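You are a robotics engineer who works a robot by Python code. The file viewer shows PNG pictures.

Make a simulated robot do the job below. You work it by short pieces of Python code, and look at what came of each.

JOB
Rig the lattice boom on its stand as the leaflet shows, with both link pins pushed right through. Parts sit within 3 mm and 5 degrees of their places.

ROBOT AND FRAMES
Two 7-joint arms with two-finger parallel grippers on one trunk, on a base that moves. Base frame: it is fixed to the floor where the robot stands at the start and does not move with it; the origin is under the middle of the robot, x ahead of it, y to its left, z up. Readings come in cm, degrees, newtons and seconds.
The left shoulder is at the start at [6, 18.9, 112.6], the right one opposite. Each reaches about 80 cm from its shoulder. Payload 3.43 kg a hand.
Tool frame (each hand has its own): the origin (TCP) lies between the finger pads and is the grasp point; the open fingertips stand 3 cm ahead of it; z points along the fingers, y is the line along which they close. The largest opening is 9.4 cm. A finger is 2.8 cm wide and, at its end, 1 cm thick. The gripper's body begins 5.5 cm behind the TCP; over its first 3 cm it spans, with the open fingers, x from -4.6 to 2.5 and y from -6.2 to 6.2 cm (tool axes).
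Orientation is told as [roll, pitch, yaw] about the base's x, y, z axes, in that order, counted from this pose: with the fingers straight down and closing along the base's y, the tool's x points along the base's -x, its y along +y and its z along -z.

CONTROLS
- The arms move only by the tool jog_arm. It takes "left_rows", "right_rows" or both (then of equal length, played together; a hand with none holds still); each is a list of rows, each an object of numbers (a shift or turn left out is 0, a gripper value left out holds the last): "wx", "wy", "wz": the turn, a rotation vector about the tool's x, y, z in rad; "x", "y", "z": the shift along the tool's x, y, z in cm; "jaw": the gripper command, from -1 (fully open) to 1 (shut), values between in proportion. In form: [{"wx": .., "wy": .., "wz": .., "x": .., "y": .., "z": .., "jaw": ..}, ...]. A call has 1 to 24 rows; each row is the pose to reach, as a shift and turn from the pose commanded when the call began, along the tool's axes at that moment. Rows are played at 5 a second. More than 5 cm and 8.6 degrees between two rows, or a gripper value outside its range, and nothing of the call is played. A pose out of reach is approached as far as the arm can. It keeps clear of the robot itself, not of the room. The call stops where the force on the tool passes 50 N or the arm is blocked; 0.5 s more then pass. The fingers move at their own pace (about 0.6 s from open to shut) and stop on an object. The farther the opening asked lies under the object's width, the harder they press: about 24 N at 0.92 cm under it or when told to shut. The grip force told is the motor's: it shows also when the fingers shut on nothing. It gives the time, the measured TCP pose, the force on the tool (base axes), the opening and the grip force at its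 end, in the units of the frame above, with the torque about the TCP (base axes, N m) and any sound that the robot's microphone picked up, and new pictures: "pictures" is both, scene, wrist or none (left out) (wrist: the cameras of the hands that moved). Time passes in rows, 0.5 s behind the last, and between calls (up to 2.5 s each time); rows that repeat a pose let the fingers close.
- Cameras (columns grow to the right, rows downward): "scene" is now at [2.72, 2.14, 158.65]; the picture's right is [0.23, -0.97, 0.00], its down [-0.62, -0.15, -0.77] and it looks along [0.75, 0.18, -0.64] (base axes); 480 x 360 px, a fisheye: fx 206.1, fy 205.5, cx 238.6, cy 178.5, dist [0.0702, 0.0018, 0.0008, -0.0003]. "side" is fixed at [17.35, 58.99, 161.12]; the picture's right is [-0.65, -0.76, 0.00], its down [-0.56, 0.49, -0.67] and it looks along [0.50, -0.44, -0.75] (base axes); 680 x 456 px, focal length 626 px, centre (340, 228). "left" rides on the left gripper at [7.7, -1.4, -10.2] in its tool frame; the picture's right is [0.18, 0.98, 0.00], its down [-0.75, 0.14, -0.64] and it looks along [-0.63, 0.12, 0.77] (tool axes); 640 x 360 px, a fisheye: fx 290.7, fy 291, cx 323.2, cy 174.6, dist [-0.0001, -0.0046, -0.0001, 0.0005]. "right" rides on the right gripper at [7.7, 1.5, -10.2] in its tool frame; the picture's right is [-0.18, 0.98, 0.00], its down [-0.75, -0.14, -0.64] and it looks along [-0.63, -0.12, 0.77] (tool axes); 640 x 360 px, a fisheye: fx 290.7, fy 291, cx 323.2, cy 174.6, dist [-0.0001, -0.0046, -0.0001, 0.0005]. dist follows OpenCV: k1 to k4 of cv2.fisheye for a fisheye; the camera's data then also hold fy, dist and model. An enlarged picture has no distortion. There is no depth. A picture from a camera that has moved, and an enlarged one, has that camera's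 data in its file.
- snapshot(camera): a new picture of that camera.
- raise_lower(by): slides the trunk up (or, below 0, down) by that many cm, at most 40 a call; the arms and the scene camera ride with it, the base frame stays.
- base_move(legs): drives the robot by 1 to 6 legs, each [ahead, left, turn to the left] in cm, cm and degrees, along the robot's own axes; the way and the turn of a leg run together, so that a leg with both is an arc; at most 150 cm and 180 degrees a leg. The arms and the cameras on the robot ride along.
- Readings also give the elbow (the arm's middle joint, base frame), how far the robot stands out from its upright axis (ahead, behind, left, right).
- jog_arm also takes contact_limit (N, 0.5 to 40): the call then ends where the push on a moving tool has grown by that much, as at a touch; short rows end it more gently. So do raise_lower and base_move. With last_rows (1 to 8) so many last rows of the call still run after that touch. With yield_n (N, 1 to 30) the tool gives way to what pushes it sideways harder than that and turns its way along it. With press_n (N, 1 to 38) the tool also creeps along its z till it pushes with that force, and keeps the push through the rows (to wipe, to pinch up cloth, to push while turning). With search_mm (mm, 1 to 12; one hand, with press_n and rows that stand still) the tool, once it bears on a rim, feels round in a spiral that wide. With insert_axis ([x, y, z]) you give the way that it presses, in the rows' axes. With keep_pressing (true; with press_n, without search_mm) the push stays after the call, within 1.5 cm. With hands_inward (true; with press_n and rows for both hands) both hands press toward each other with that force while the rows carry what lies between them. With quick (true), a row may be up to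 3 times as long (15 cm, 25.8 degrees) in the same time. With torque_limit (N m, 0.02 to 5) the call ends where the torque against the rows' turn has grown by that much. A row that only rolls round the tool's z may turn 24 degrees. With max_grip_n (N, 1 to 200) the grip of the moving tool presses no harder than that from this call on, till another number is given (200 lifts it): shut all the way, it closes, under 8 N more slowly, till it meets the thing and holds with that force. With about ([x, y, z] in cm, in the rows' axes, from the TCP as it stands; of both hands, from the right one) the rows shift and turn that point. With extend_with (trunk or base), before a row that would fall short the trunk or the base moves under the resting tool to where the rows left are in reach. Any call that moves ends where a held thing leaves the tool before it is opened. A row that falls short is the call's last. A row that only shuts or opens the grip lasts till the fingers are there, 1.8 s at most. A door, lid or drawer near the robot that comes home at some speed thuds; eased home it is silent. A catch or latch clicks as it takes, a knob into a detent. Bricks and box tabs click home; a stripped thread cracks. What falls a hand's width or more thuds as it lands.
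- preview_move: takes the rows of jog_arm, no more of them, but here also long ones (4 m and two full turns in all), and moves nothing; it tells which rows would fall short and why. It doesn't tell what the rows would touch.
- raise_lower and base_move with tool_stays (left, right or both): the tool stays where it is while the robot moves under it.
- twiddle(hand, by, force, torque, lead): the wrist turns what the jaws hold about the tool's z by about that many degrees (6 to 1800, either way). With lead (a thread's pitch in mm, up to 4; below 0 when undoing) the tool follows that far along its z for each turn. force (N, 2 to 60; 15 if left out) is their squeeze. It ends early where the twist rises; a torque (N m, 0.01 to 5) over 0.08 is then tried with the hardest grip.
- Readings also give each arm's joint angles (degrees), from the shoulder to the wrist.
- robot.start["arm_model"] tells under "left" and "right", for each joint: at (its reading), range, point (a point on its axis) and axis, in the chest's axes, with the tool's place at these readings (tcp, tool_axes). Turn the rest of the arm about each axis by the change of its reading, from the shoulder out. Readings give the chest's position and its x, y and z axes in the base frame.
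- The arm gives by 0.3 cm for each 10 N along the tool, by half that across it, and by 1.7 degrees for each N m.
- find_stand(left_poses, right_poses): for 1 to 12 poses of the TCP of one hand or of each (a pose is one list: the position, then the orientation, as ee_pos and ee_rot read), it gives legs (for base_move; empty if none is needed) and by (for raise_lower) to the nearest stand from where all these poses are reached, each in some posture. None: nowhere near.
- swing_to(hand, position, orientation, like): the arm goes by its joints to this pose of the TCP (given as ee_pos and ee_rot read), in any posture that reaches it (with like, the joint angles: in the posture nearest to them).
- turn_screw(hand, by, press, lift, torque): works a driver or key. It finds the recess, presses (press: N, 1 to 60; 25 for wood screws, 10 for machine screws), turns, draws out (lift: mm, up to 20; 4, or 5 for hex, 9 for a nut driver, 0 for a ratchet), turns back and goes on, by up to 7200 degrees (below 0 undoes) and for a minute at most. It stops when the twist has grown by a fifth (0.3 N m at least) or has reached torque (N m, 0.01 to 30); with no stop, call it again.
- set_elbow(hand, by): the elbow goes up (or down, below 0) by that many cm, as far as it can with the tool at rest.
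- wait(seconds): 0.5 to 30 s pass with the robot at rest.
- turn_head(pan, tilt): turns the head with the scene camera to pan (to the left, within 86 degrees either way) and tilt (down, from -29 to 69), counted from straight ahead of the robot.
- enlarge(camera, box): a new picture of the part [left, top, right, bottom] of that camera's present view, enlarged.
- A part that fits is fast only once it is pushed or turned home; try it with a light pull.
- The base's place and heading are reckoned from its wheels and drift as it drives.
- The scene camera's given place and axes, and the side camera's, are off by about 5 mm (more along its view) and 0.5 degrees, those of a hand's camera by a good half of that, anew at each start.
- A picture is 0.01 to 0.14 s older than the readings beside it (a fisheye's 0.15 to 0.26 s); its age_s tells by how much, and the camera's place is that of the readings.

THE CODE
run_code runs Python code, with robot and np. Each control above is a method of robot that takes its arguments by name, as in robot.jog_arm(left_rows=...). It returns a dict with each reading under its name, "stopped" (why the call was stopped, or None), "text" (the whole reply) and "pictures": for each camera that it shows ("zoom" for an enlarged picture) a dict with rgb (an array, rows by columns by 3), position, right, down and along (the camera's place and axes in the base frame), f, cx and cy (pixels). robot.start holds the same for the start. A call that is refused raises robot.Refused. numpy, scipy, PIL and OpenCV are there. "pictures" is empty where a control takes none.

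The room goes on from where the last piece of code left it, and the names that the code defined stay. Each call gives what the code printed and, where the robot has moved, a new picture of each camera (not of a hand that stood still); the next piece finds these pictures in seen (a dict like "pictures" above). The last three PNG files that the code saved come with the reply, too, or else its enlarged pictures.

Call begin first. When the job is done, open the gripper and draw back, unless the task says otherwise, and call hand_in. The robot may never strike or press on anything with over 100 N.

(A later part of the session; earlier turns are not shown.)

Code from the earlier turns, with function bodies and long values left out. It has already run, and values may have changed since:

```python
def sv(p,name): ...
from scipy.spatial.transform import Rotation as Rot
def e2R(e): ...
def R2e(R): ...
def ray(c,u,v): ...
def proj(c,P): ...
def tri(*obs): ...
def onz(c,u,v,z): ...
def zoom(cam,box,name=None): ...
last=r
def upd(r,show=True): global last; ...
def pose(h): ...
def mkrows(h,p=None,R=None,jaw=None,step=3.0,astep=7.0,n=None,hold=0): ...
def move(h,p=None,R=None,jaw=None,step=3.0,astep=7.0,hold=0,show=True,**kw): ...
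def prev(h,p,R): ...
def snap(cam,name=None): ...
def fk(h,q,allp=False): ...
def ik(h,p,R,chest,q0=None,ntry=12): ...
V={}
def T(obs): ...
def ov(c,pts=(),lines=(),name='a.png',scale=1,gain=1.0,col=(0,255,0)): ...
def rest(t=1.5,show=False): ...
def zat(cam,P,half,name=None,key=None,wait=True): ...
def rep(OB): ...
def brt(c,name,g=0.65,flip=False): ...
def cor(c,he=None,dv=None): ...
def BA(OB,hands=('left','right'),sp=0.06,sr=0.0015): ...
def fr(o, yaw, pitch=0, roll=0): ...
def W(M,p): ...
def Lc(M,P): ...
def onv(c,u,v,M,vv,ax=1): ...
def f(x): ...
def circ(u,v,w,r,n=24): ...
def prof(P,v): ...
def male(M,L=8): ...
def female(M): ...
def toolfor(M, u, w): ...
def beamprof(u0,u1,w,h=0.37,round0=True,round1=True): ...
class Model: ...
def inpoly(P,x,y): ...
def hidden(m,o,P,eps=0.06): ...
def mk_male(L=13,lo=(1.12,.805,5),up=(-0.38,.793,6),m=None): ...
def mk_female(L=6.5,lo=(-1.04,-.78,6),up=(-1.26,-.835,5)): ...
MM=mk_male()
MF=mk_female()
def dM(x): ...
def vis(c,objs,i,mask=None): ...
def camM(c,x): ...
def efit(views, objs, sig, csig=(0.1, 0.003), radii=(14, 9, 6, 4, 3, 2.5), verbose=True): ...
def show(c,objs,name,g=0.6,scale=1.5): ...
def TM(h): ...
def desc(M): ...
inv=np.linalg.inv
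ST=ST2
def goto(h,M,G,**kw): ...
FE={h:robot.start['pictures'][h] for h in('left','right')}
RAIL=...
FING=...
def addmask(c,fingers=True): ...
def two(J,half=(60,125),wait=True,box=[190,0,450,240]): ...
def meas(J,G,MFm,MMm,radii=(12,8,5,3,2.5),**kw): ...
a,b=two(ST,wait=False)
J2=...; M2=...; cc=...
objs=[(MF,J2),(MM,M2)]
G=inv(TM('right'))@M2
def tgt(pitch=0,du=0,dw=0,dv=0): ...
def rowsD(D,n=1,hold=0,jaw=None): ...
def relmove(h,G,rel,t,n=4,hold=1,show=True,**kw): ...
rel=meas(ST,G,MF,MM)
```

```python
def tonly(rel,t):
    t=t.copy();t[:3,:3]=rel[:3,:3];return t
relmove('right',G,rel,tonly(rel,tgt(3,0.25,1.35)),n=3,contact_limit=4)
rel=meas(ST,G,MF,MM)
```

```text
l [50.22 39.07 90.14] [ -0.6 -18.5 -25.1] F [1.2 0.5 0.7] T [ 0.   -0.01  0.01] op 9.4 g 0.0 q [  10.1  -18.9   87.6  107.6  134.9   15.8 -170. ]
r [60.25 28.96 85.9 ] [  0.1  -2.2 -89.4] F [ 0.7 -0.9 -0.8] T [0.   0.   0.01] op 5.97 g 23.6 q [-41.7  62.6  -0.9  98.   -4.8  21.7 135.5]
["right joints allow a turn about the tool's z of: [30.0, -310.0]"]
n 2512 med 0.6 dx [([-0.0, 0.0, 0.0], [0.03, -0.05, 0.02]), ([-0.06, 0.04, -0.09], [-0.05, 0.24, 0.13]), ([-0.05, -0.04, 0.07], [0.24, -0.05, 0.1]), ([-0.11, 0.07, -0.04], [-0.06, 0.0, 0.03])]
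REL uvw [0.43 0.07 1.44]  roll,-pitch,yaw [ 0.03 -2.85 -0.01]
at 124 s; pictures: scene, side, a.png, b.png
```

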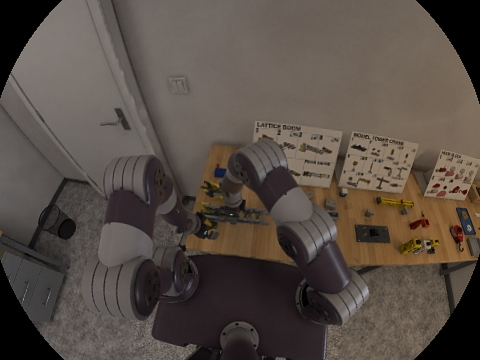

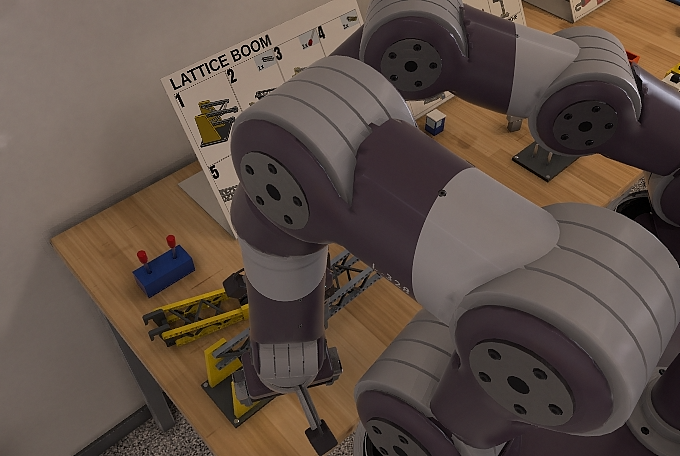

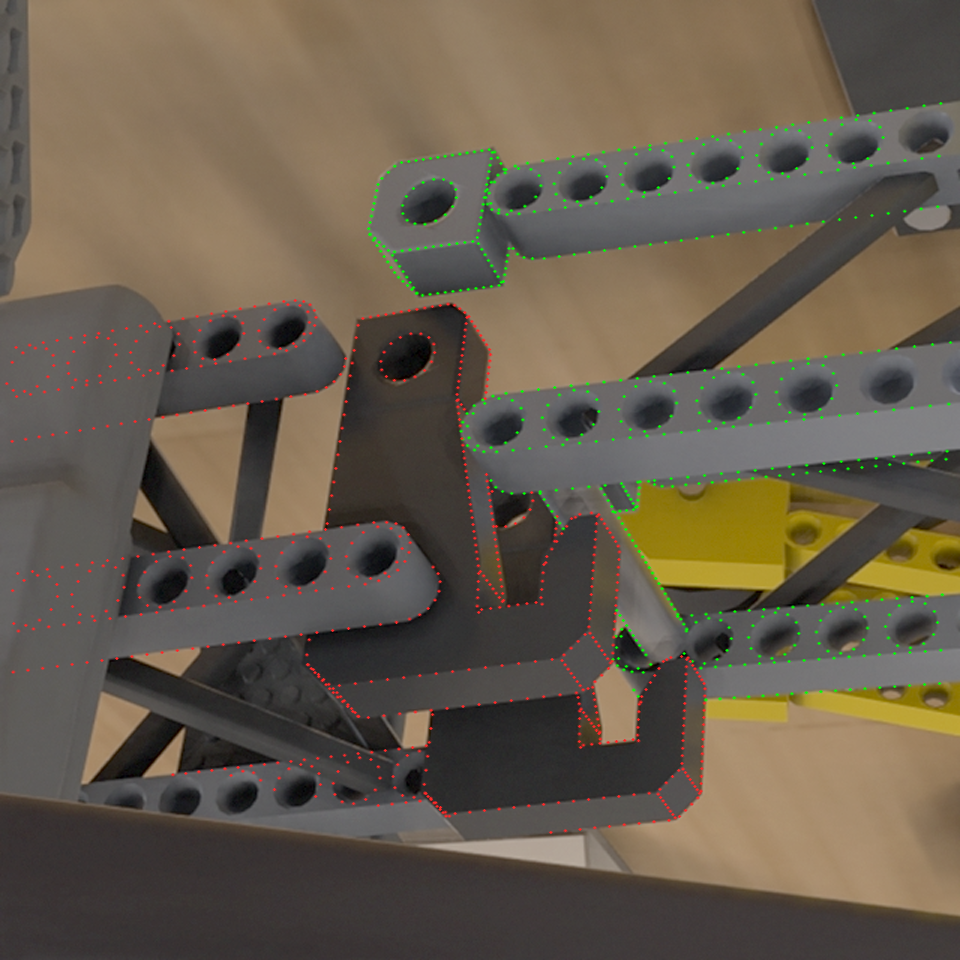

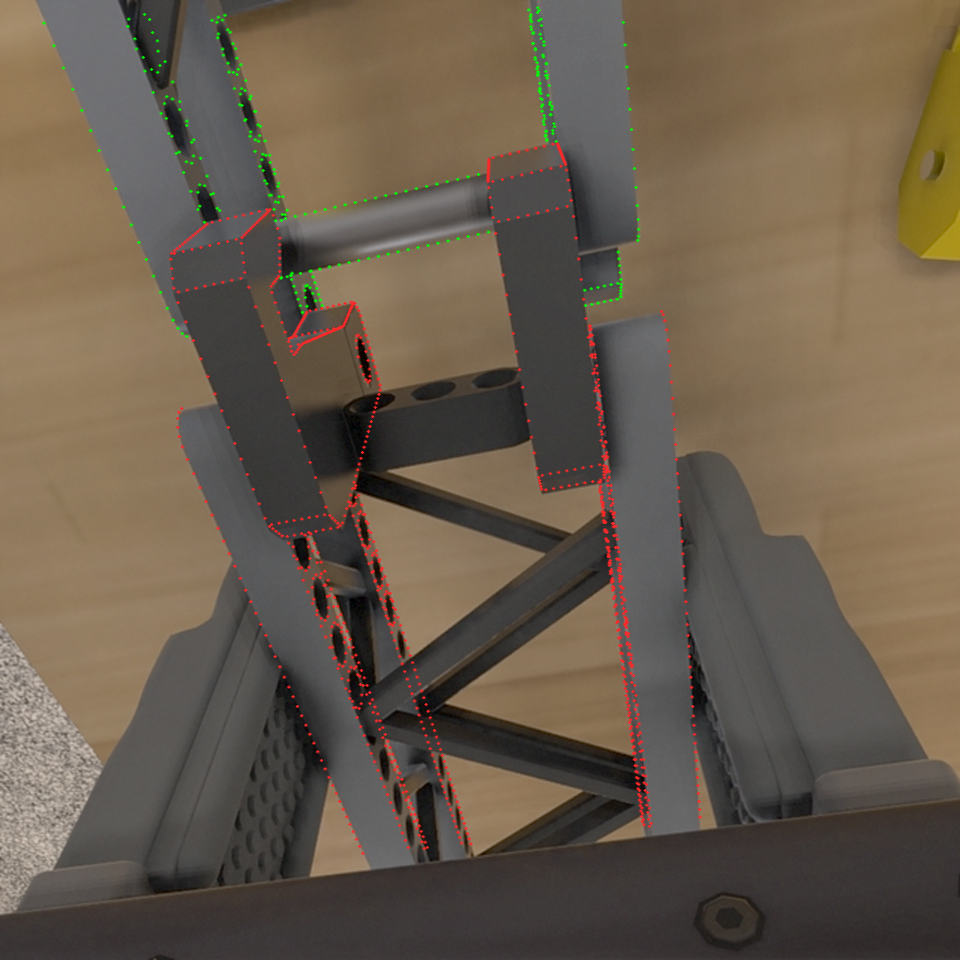

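```python
relmove('right',G,rel,tonly(rel,tgt(3,-0.04,1.25)),n=3,contact_limit=4)
rel=meas(ST,G,MF,MM)
```

```text
l [50.21 39.07 90.14] [ -0.6 -18.5 -25.1] F [ 0.8  1.  -0.8] T [ 0.    0.05 -0.01] op 9.4 g 0.0 q [  10.1  -18.9   87.6  107.6  134.9   15.8 -170. ]
r [60.26 29.23 85.73] [  0.1  -2.2 -89.4] F [ 0.1 -0.6 -0.3] T [ 0.01 -0.05  0.01] op 5.97 g 22.9 q [-42.   62.9  -1.   97.5  -4.7  21.9 135.8]
["right joints allow a turn about the tool's z of: [30.0, -310.0]"]
n 2480 med 0.58 dx [([-0.0, 0.0, 0.01], [0.03, -0.05, 0.02]), ([-0.08, -0.02, -0.03], [-0.07, 0.28, 0.19]), ([-0.05, -0.04, 0.06], [0.23, -0.06, 0.07]), ([-0.03, -0.05, 0.04], [0.02, 0.04, 0.08])]
REL uvw [0.14 0.03 1.31]  roll,-pitch,yaw [ 0.01 -2.81  0.04]
at 127 s; pictures: scene, side, a.png, b.png
```

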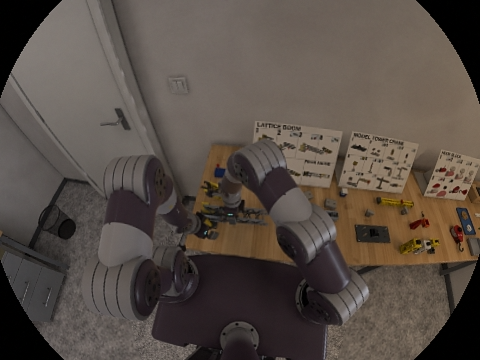

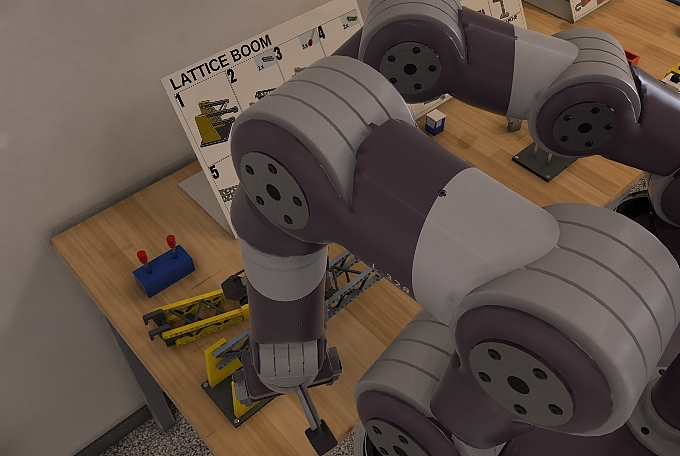

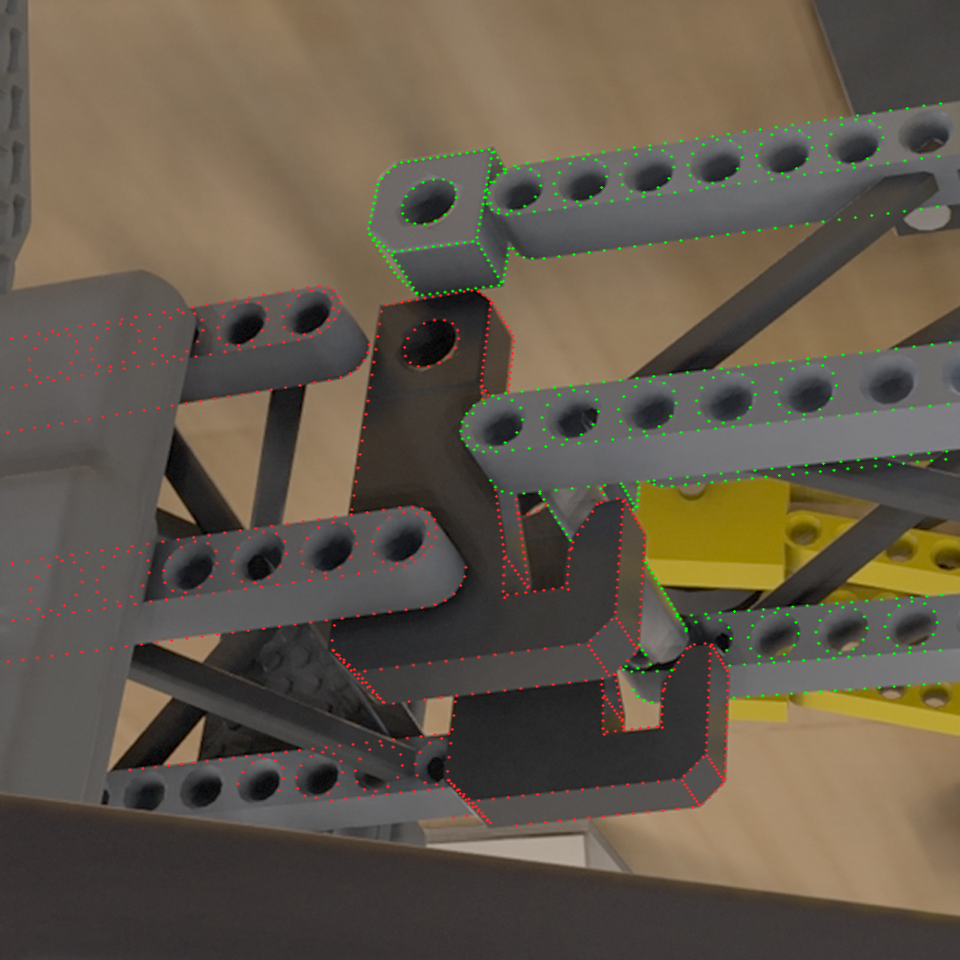

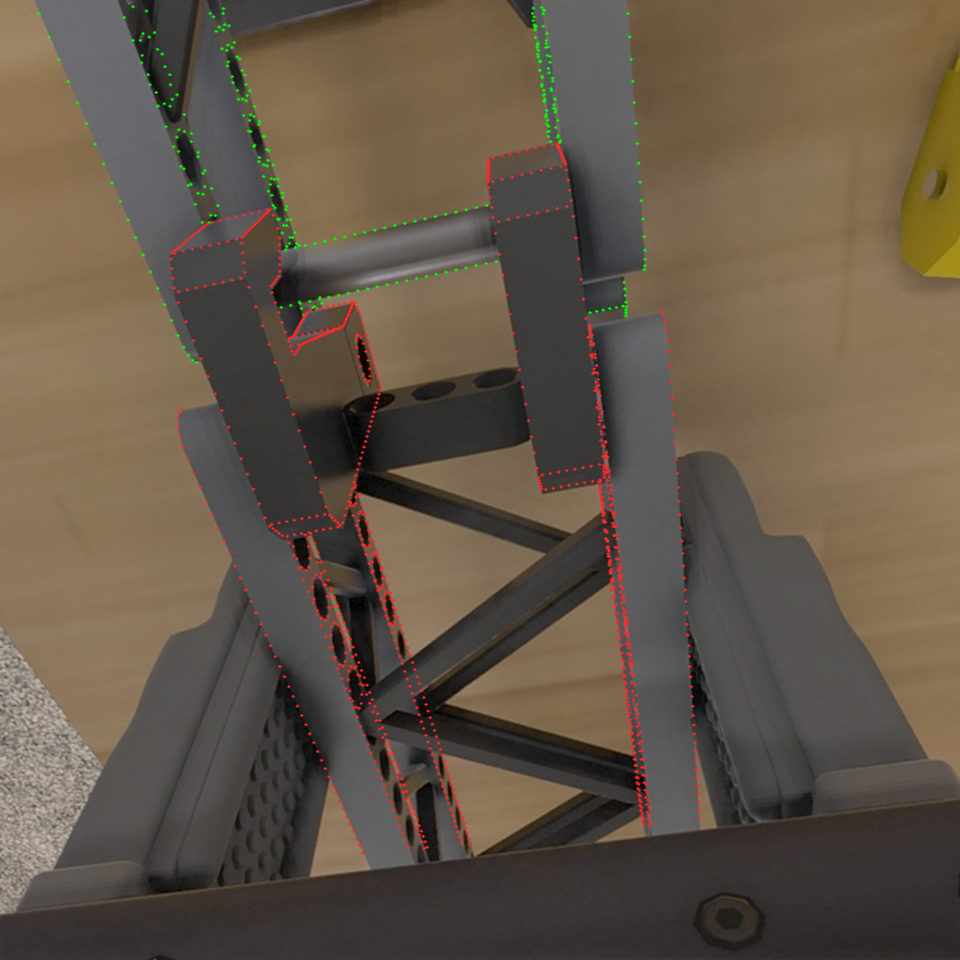

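```python
relmove('right',G,rel,tonly(rel,tgt(2.8,-0.03,0.1)),n=10,contact_limit=4)
rel=meas(ST,G,MF,MM);print(last['right_contact_force'])
```

```text
l [50.23 39.08 90.13] [ -0.6 -18.5 -25.1] F [ 0.6 -0.4  0.6] T [ 0.01 -0.03 -0.01] op 9.4 g 0.0 q [  10.1  -18.9   87.6  107.6  134.9   15.8 -170. ]
r [60.15 29.18 84.72] [  0.2  -2.2 -89.3] F [ 1.5  1.2 -0.1] T [ 0.09 -0.05 -0.08] op 5.97 g 23.1 q [-42.1  64.3  -0.5  96.6  -5.   20.8 136.3]
["right joints allow a turn about the tool's z of: [30.0, -310.0]"]
n 2386 med 0.54 dx [([-0.0, 0.0, 0.0], [0.05, -0.04, 0.01]), ([-0.15, 0.0, -0.08], [-0.15, 0.39, -0.01]), ([-0.05, -0.05, 0.04], [0.22, -0.04, 0.07]), ([-0.05, -0.02, 0.03], [-0.05, -0.0, 0.01])]
REL uvw [ 0.11 -0.07  0.25]  roll,-pitch,yaw [ 0.12 -2.72 -0.14]
[3.3, 2.0, 0.1]
at 131 s; pictures: scene, right, side, a.png, b.png
```

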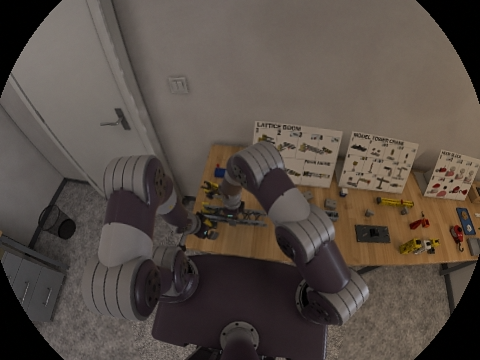

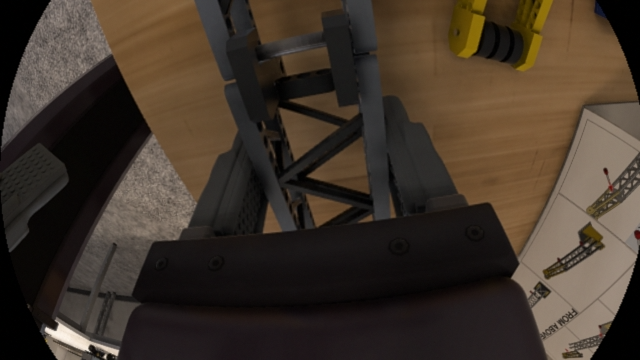

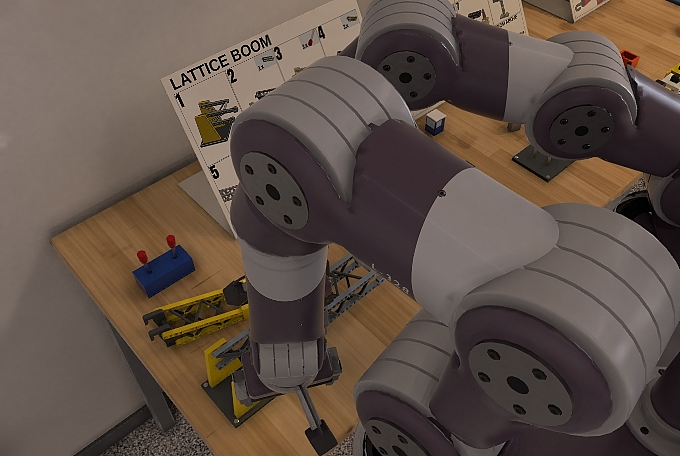

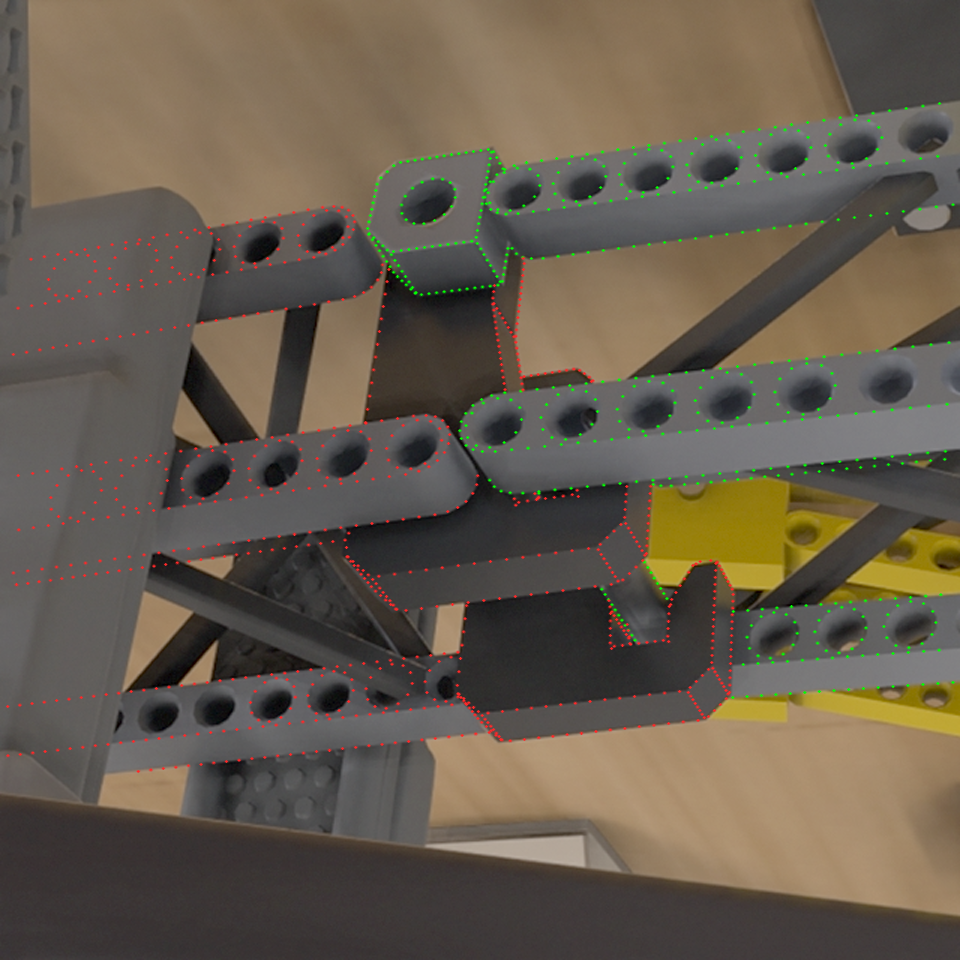

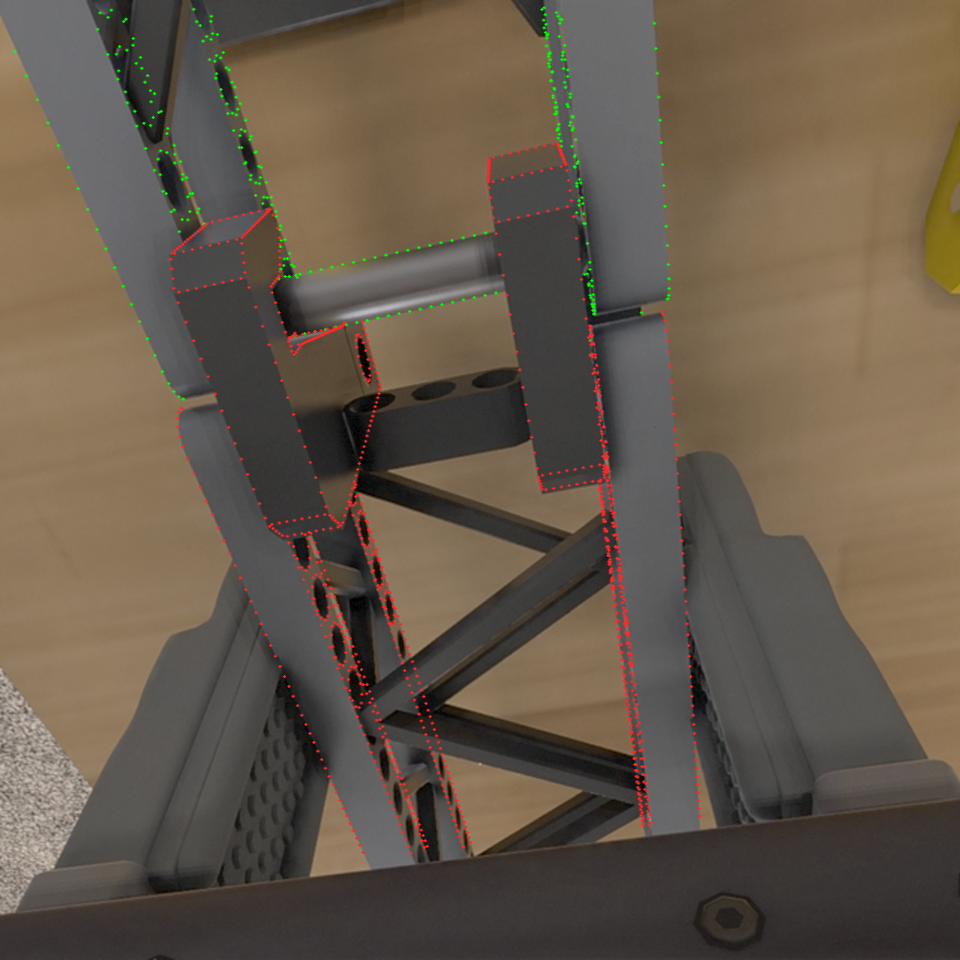

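```python
relmove('right',G,rel,tgt(0.2,0.0,0.0,0.03),n=8,contact_limit=4)
rel=meas(ST,G,MF,MM);print(last['right_contact_force'],last['right_wrist_torque'])
```

```text
l [50.2  39.07 90.14] [ -0.6 -18.5 -25.1] F [-0.1  0.3  0.3] T [0.   0.03 0.02] op 9.4 g 0.0 q [  10.1  -18.9   87.6  107.6  134.9   15.8 -170. ]
r [60.27 29.29 84.21] [ -0.1   0.1 -89.3] F [-0.2  1.   0.8] T [0.09 0.   0.  ] op 5.97 g 23.1 q [-41.1  64.5  -0.1  96.9   0.3  18.6 130.3]
["right joints allow a turn about the tool's z of: [40.0, -300.0]"]
n 2307 med 0.55 dx [([-0.01, -0.0, 0.0], [0.05, -0.03, 0.02]), ([-0.04, 0.01, 0.03], [-0.03, 0.35, 0.01]), ([-0.05, -0.04, 0.04], [0.23, -0.03, 0.08]), ([0.03, 0.03, 0.08], [-0.12, 0.03, 0.06])]
REL uvw [-0.01  0.05 -0.  ]  roll,-pitch,yaw [-0.15 -0.46 -0.04]
[0.1, 0.4, 2.0] [0.1, -0.02, 0.01]
at 134 s; pictures: scene, right, side, a.png, b.png
```

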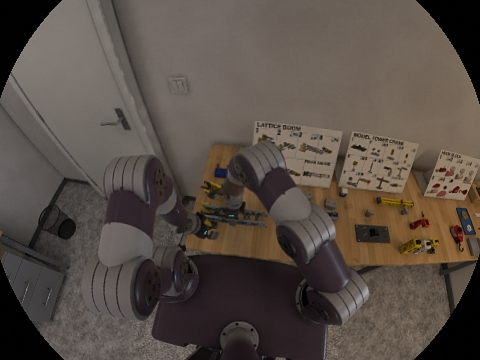

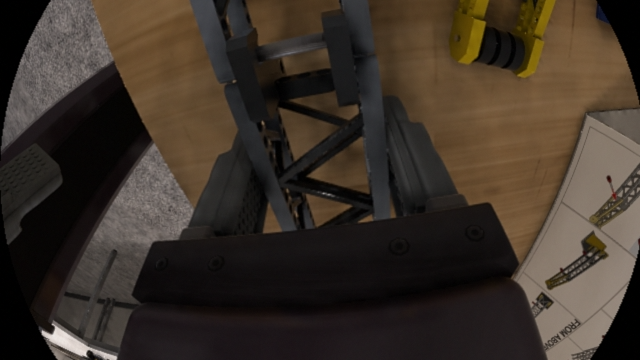

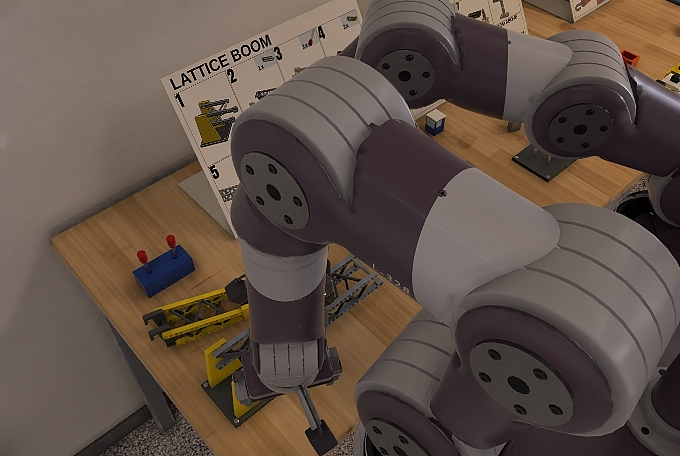

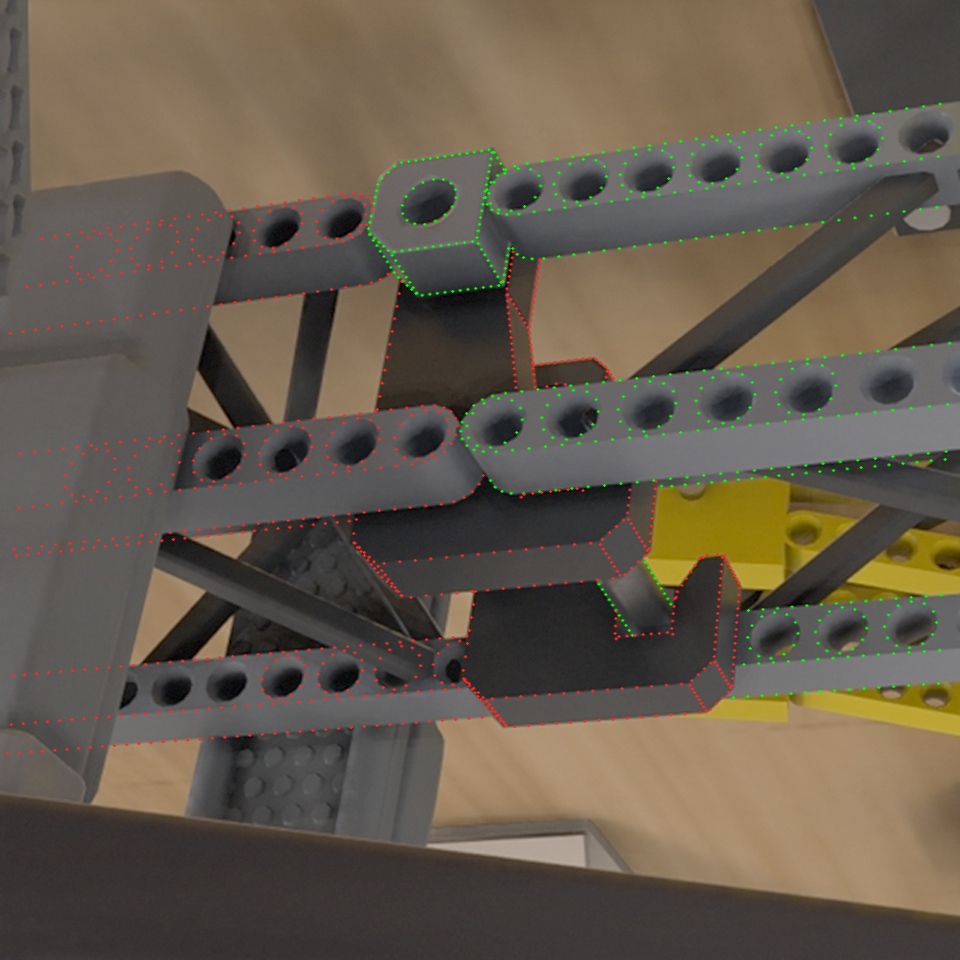

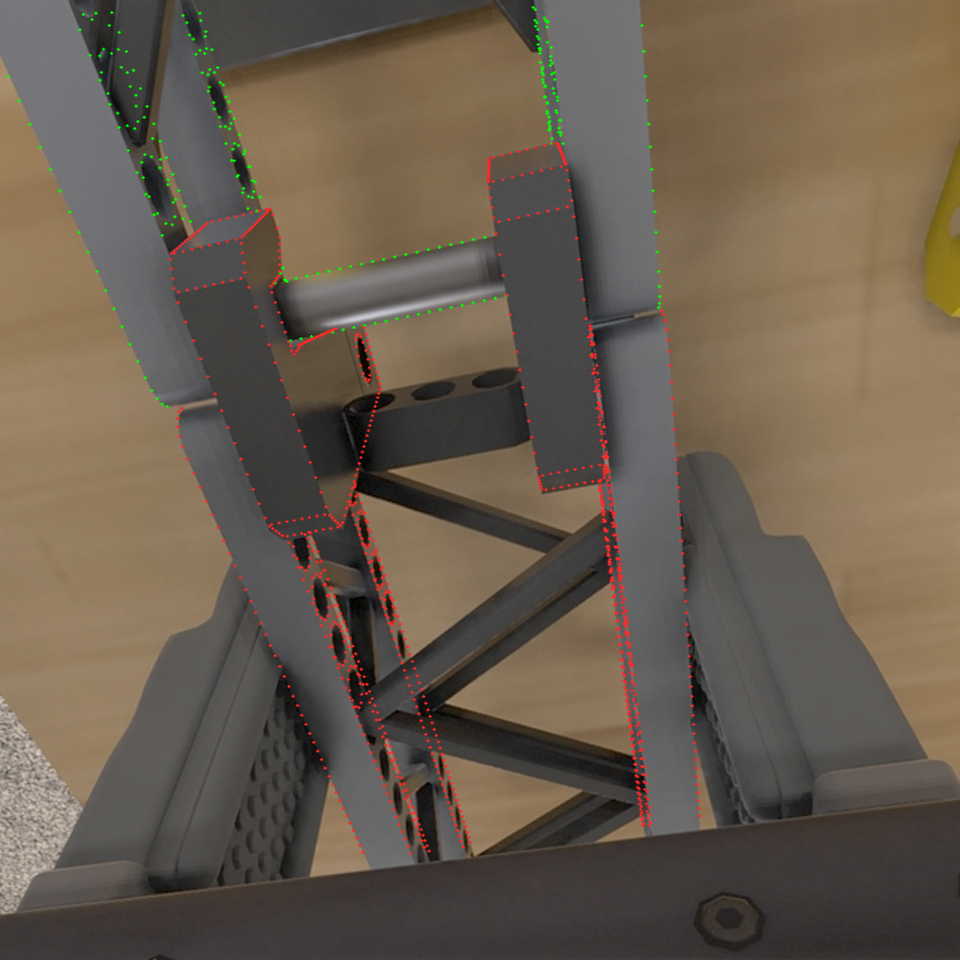

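```python
def jw(op): return float(1-2*op/9.4)
upd(robot.jog_arm(right_rows=[{'jaw':jw(o)} for o in(5.3,5.6,5.8,6.0,6.2,6.4,6.6,6.6)]))
rel=meas(ST,G,MF,MM)
```

```text
l [50.22 39.07 90.14] [ -0.6 -18.5 -25.1] F [-0.3 -0.7 -0.4] T [ 0.    0.01 -0.02] op 9.4 g 0.1 q [  10.1  -18.9   87.6  107.6  134.9   15.8 -170. ]
r [60.3  29.03 84.11] [ -0.1   0.1 -89.2] F [-0.2 -1.1 -0.9] T [ 0.    0.01 -0.01] op 6.59 g 0.1 q [-41.   64.4   0.1  97.    0.2  18.4 130.2]
["right joints allow a turn about the tool's z of: [40.0, -300.0]"]
n 1886 med 0.72 dx [([-0.0, 0.01, 0.0], [0.02, -0.04, 0.04]), ([-0.03, -0.03, 0.01], [0.09, -0.18, -0.17]), ([-0.06, -0.02, 0.04], [0.27, -0.05, 0.11]), ([-0.13, 0.0, 0.05], [-0.05, 0.02, 0.07])]
REL uvw [ 0.24  0.02 -0.12]  roll,-pitch,yaw [ 0.01 -0.99 -0.13]
at 138 s; pictures: scene, right, side, a.png, b.png
```

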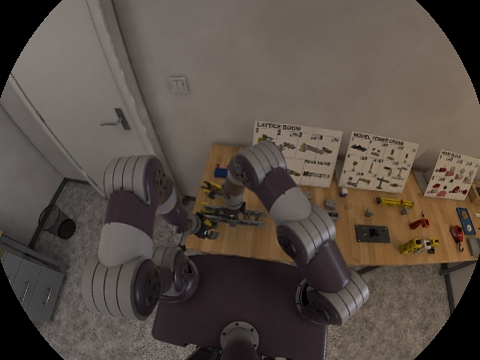

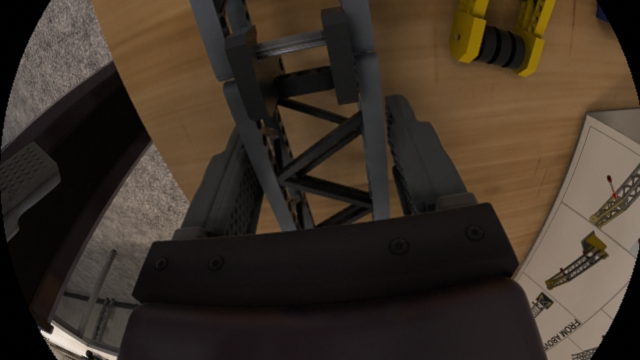

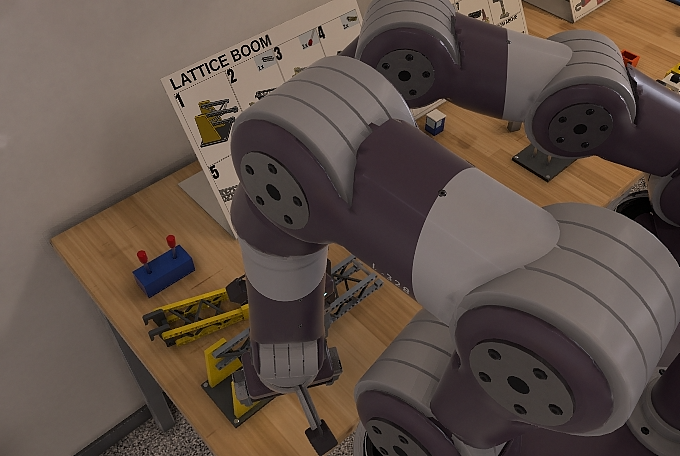

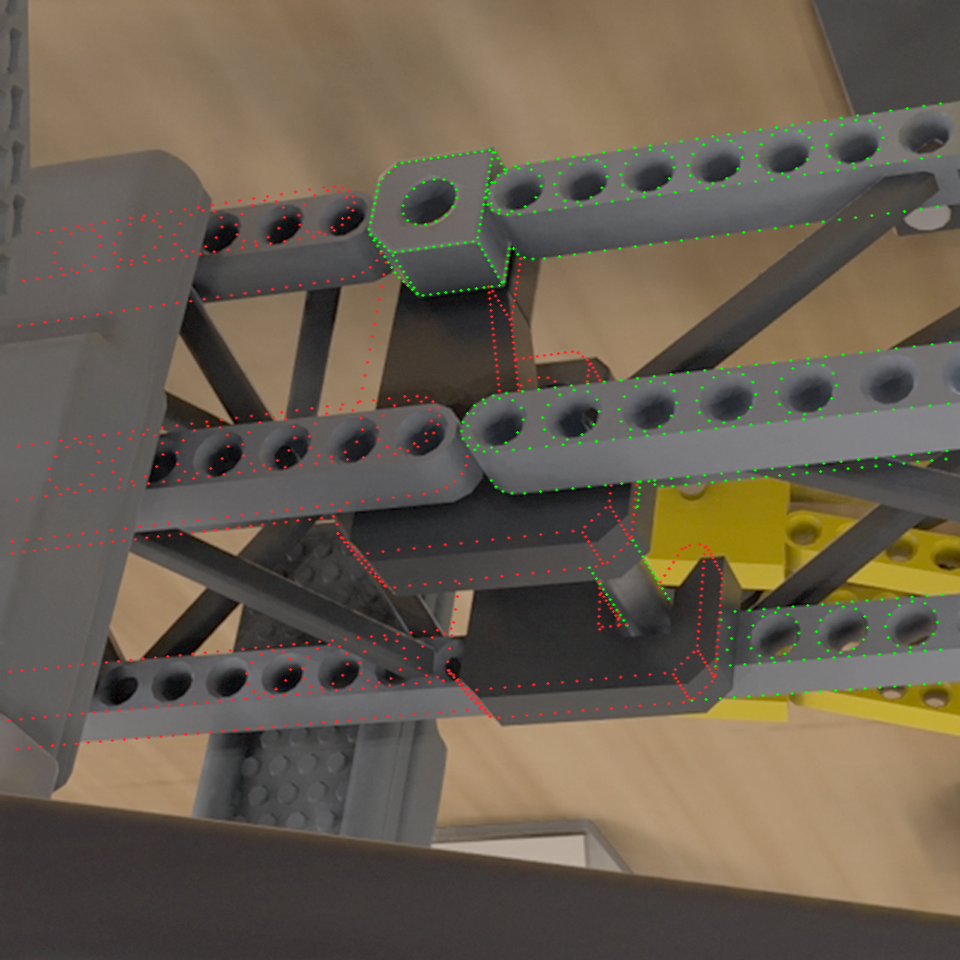

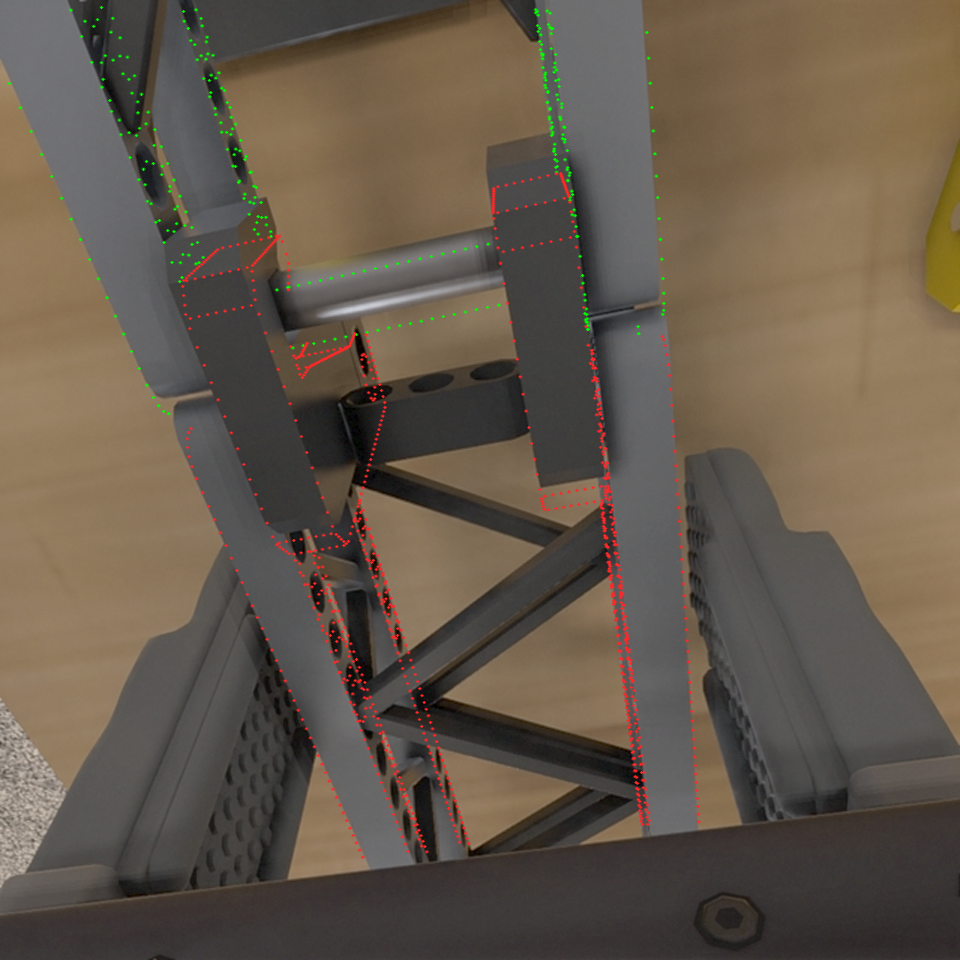

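```python
move('right',jaw=-1,hold=3,show=False)
p,R=pose('right');move('right',p+[0,0,10],R,step=2,show=False)
move('right',[56,18,93],[0,0,0])
a=addmask(zat('left',W(ST,[0,0,2.2]),60))
b=addmask(zat('right',W(ST,[14.5,0,2]),60));brt(b,'c.png')
(J2,M2),cc=efit([a],[(MF,ST),(MM,ST)],[(0.02,0.002),(0.05,0.01)],radii=(8,5,3,2.5,2.5))
print(desc(inv(J2)@M2));show(cc[0],[(MF,J2),(MM,M2)],'a.png');V['R_m1']=b
```

```text
l [50.2  39.02 90.15] [ -0.6 -18.5 -25.1] F [-0.1  0.3  0.2] T [0.02 0.   0.02] op 9.4 g 0.0 q [  10.1  -18.9   87.6  107.6  134.9   15.8 -170. ]
r [55.97 17.98 93.  ] [0.4 0.  0.2] F [-0.2  0.7  0.3] T [-0.03  0.01 -0.01] op 9.39 g 0.1 q [-31.   38.4   8.3 123.5   1.7   9.4  29.2]
["right joints allow a turn about the tool's z of: [140.0, -200.0]"]
n 1265 med 0.45 dx [([0.0, -0.0, 0.0], [0.05, -0.05, 0.04]), ([-0.03, 0.03, -0.0], [0.01, 0.06, -0.17]), ([-0.04, -0.05, 0.02], [0.22, -0.08, 0.09])]
uvw [-0.03  0.03 -0.  ]  roll,-pitch,yaw [-0.04  0.11 -0.21]
at 147 s; pictures: scene, right, side, c.png, a.png
```

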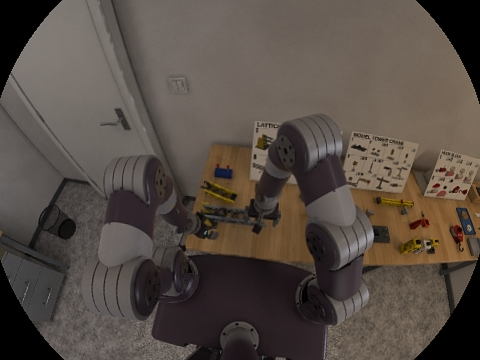

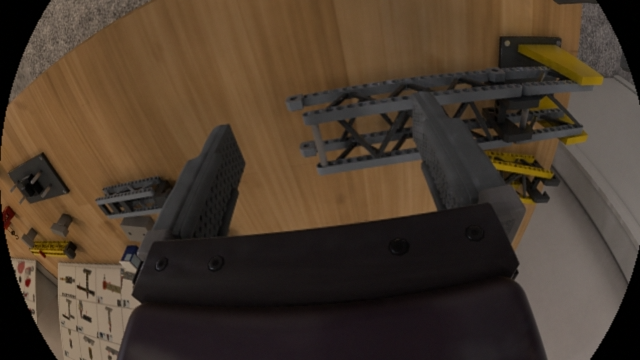

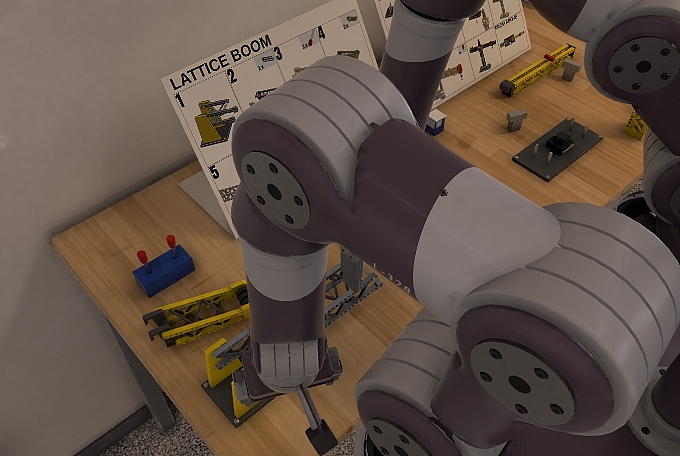

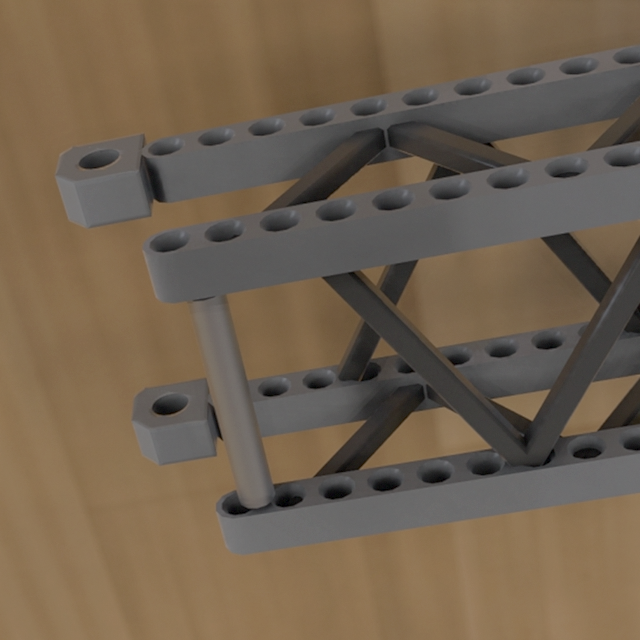

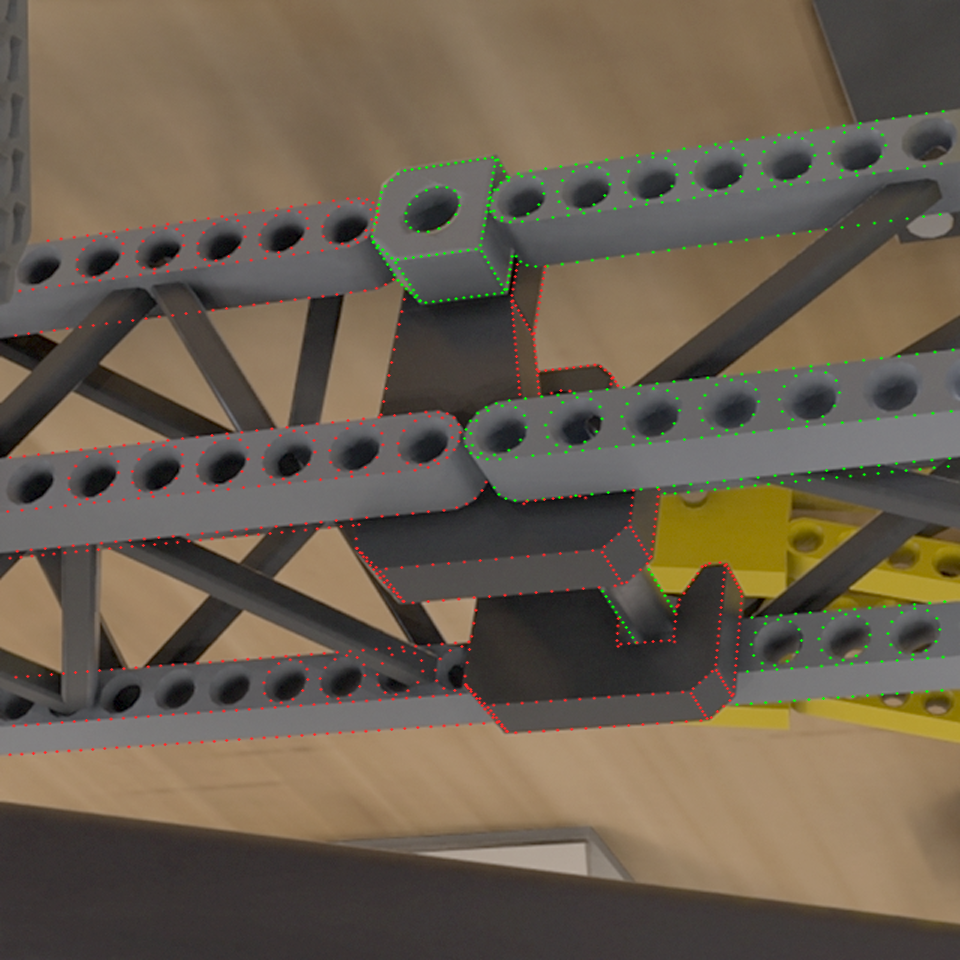

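```python
MIDJ=M2
move('left',[55,40,97],[0,-10,-15],show=False)
move('left',[75,39,92],[0,-20,0])
zat('left',[86,38.5,81],60,'a.png','P1')
move('left',[79,45,92],[0,-10,-50])
zat('left',[86,38.5,81],60,'b.png','P2');
```

```text
l [75.19 39.   92.16] [ -0.3 -20.2  -0.1] F [-0.3  0.3 -0.1] T [ 0.04 -0.01  0.  ] op 9.4 g 0.1 q [  -0.3   48.1    6.7  104.9  125.8    0.1 -125.7]
r [56.02 18.   92.93] [ 0.4 -0.1  0.1] F [-0.2 -0.8  0.5] T [ 0.02 -0.01 -0.01] op 9.39 g 0.1 q [-31.   38.4   8.3 123.6   1.4   9.4  29.7]
["left joints allow a turn about the tool's z of: [330.0, -330.0]"]
l [78.86 45.2  91.92] [  0.   -9.8 -50.1] F [-0.5  0.3  0. ] T [ 0.02 -0.02  0.01] op 9.4 g 0.1 q [ 10.   66.5 -11.   87.4  15.9  33.  -73.3]
r [56.01 18.03 92.93] [ 0.2 -0.2  0.1] F [ 1.4  0.1 -0.3] T [-0.03 -0.01 -0.02] op 9.39 g 0.1 q [-31.1  39.2   8.7 123.2   1.5   8.5  29.6]
["left joints allow a turn about the tool's z of: [100.0, -240.0]"]
at 156 s; pictures: scene, left, side, a.png, b.png
```

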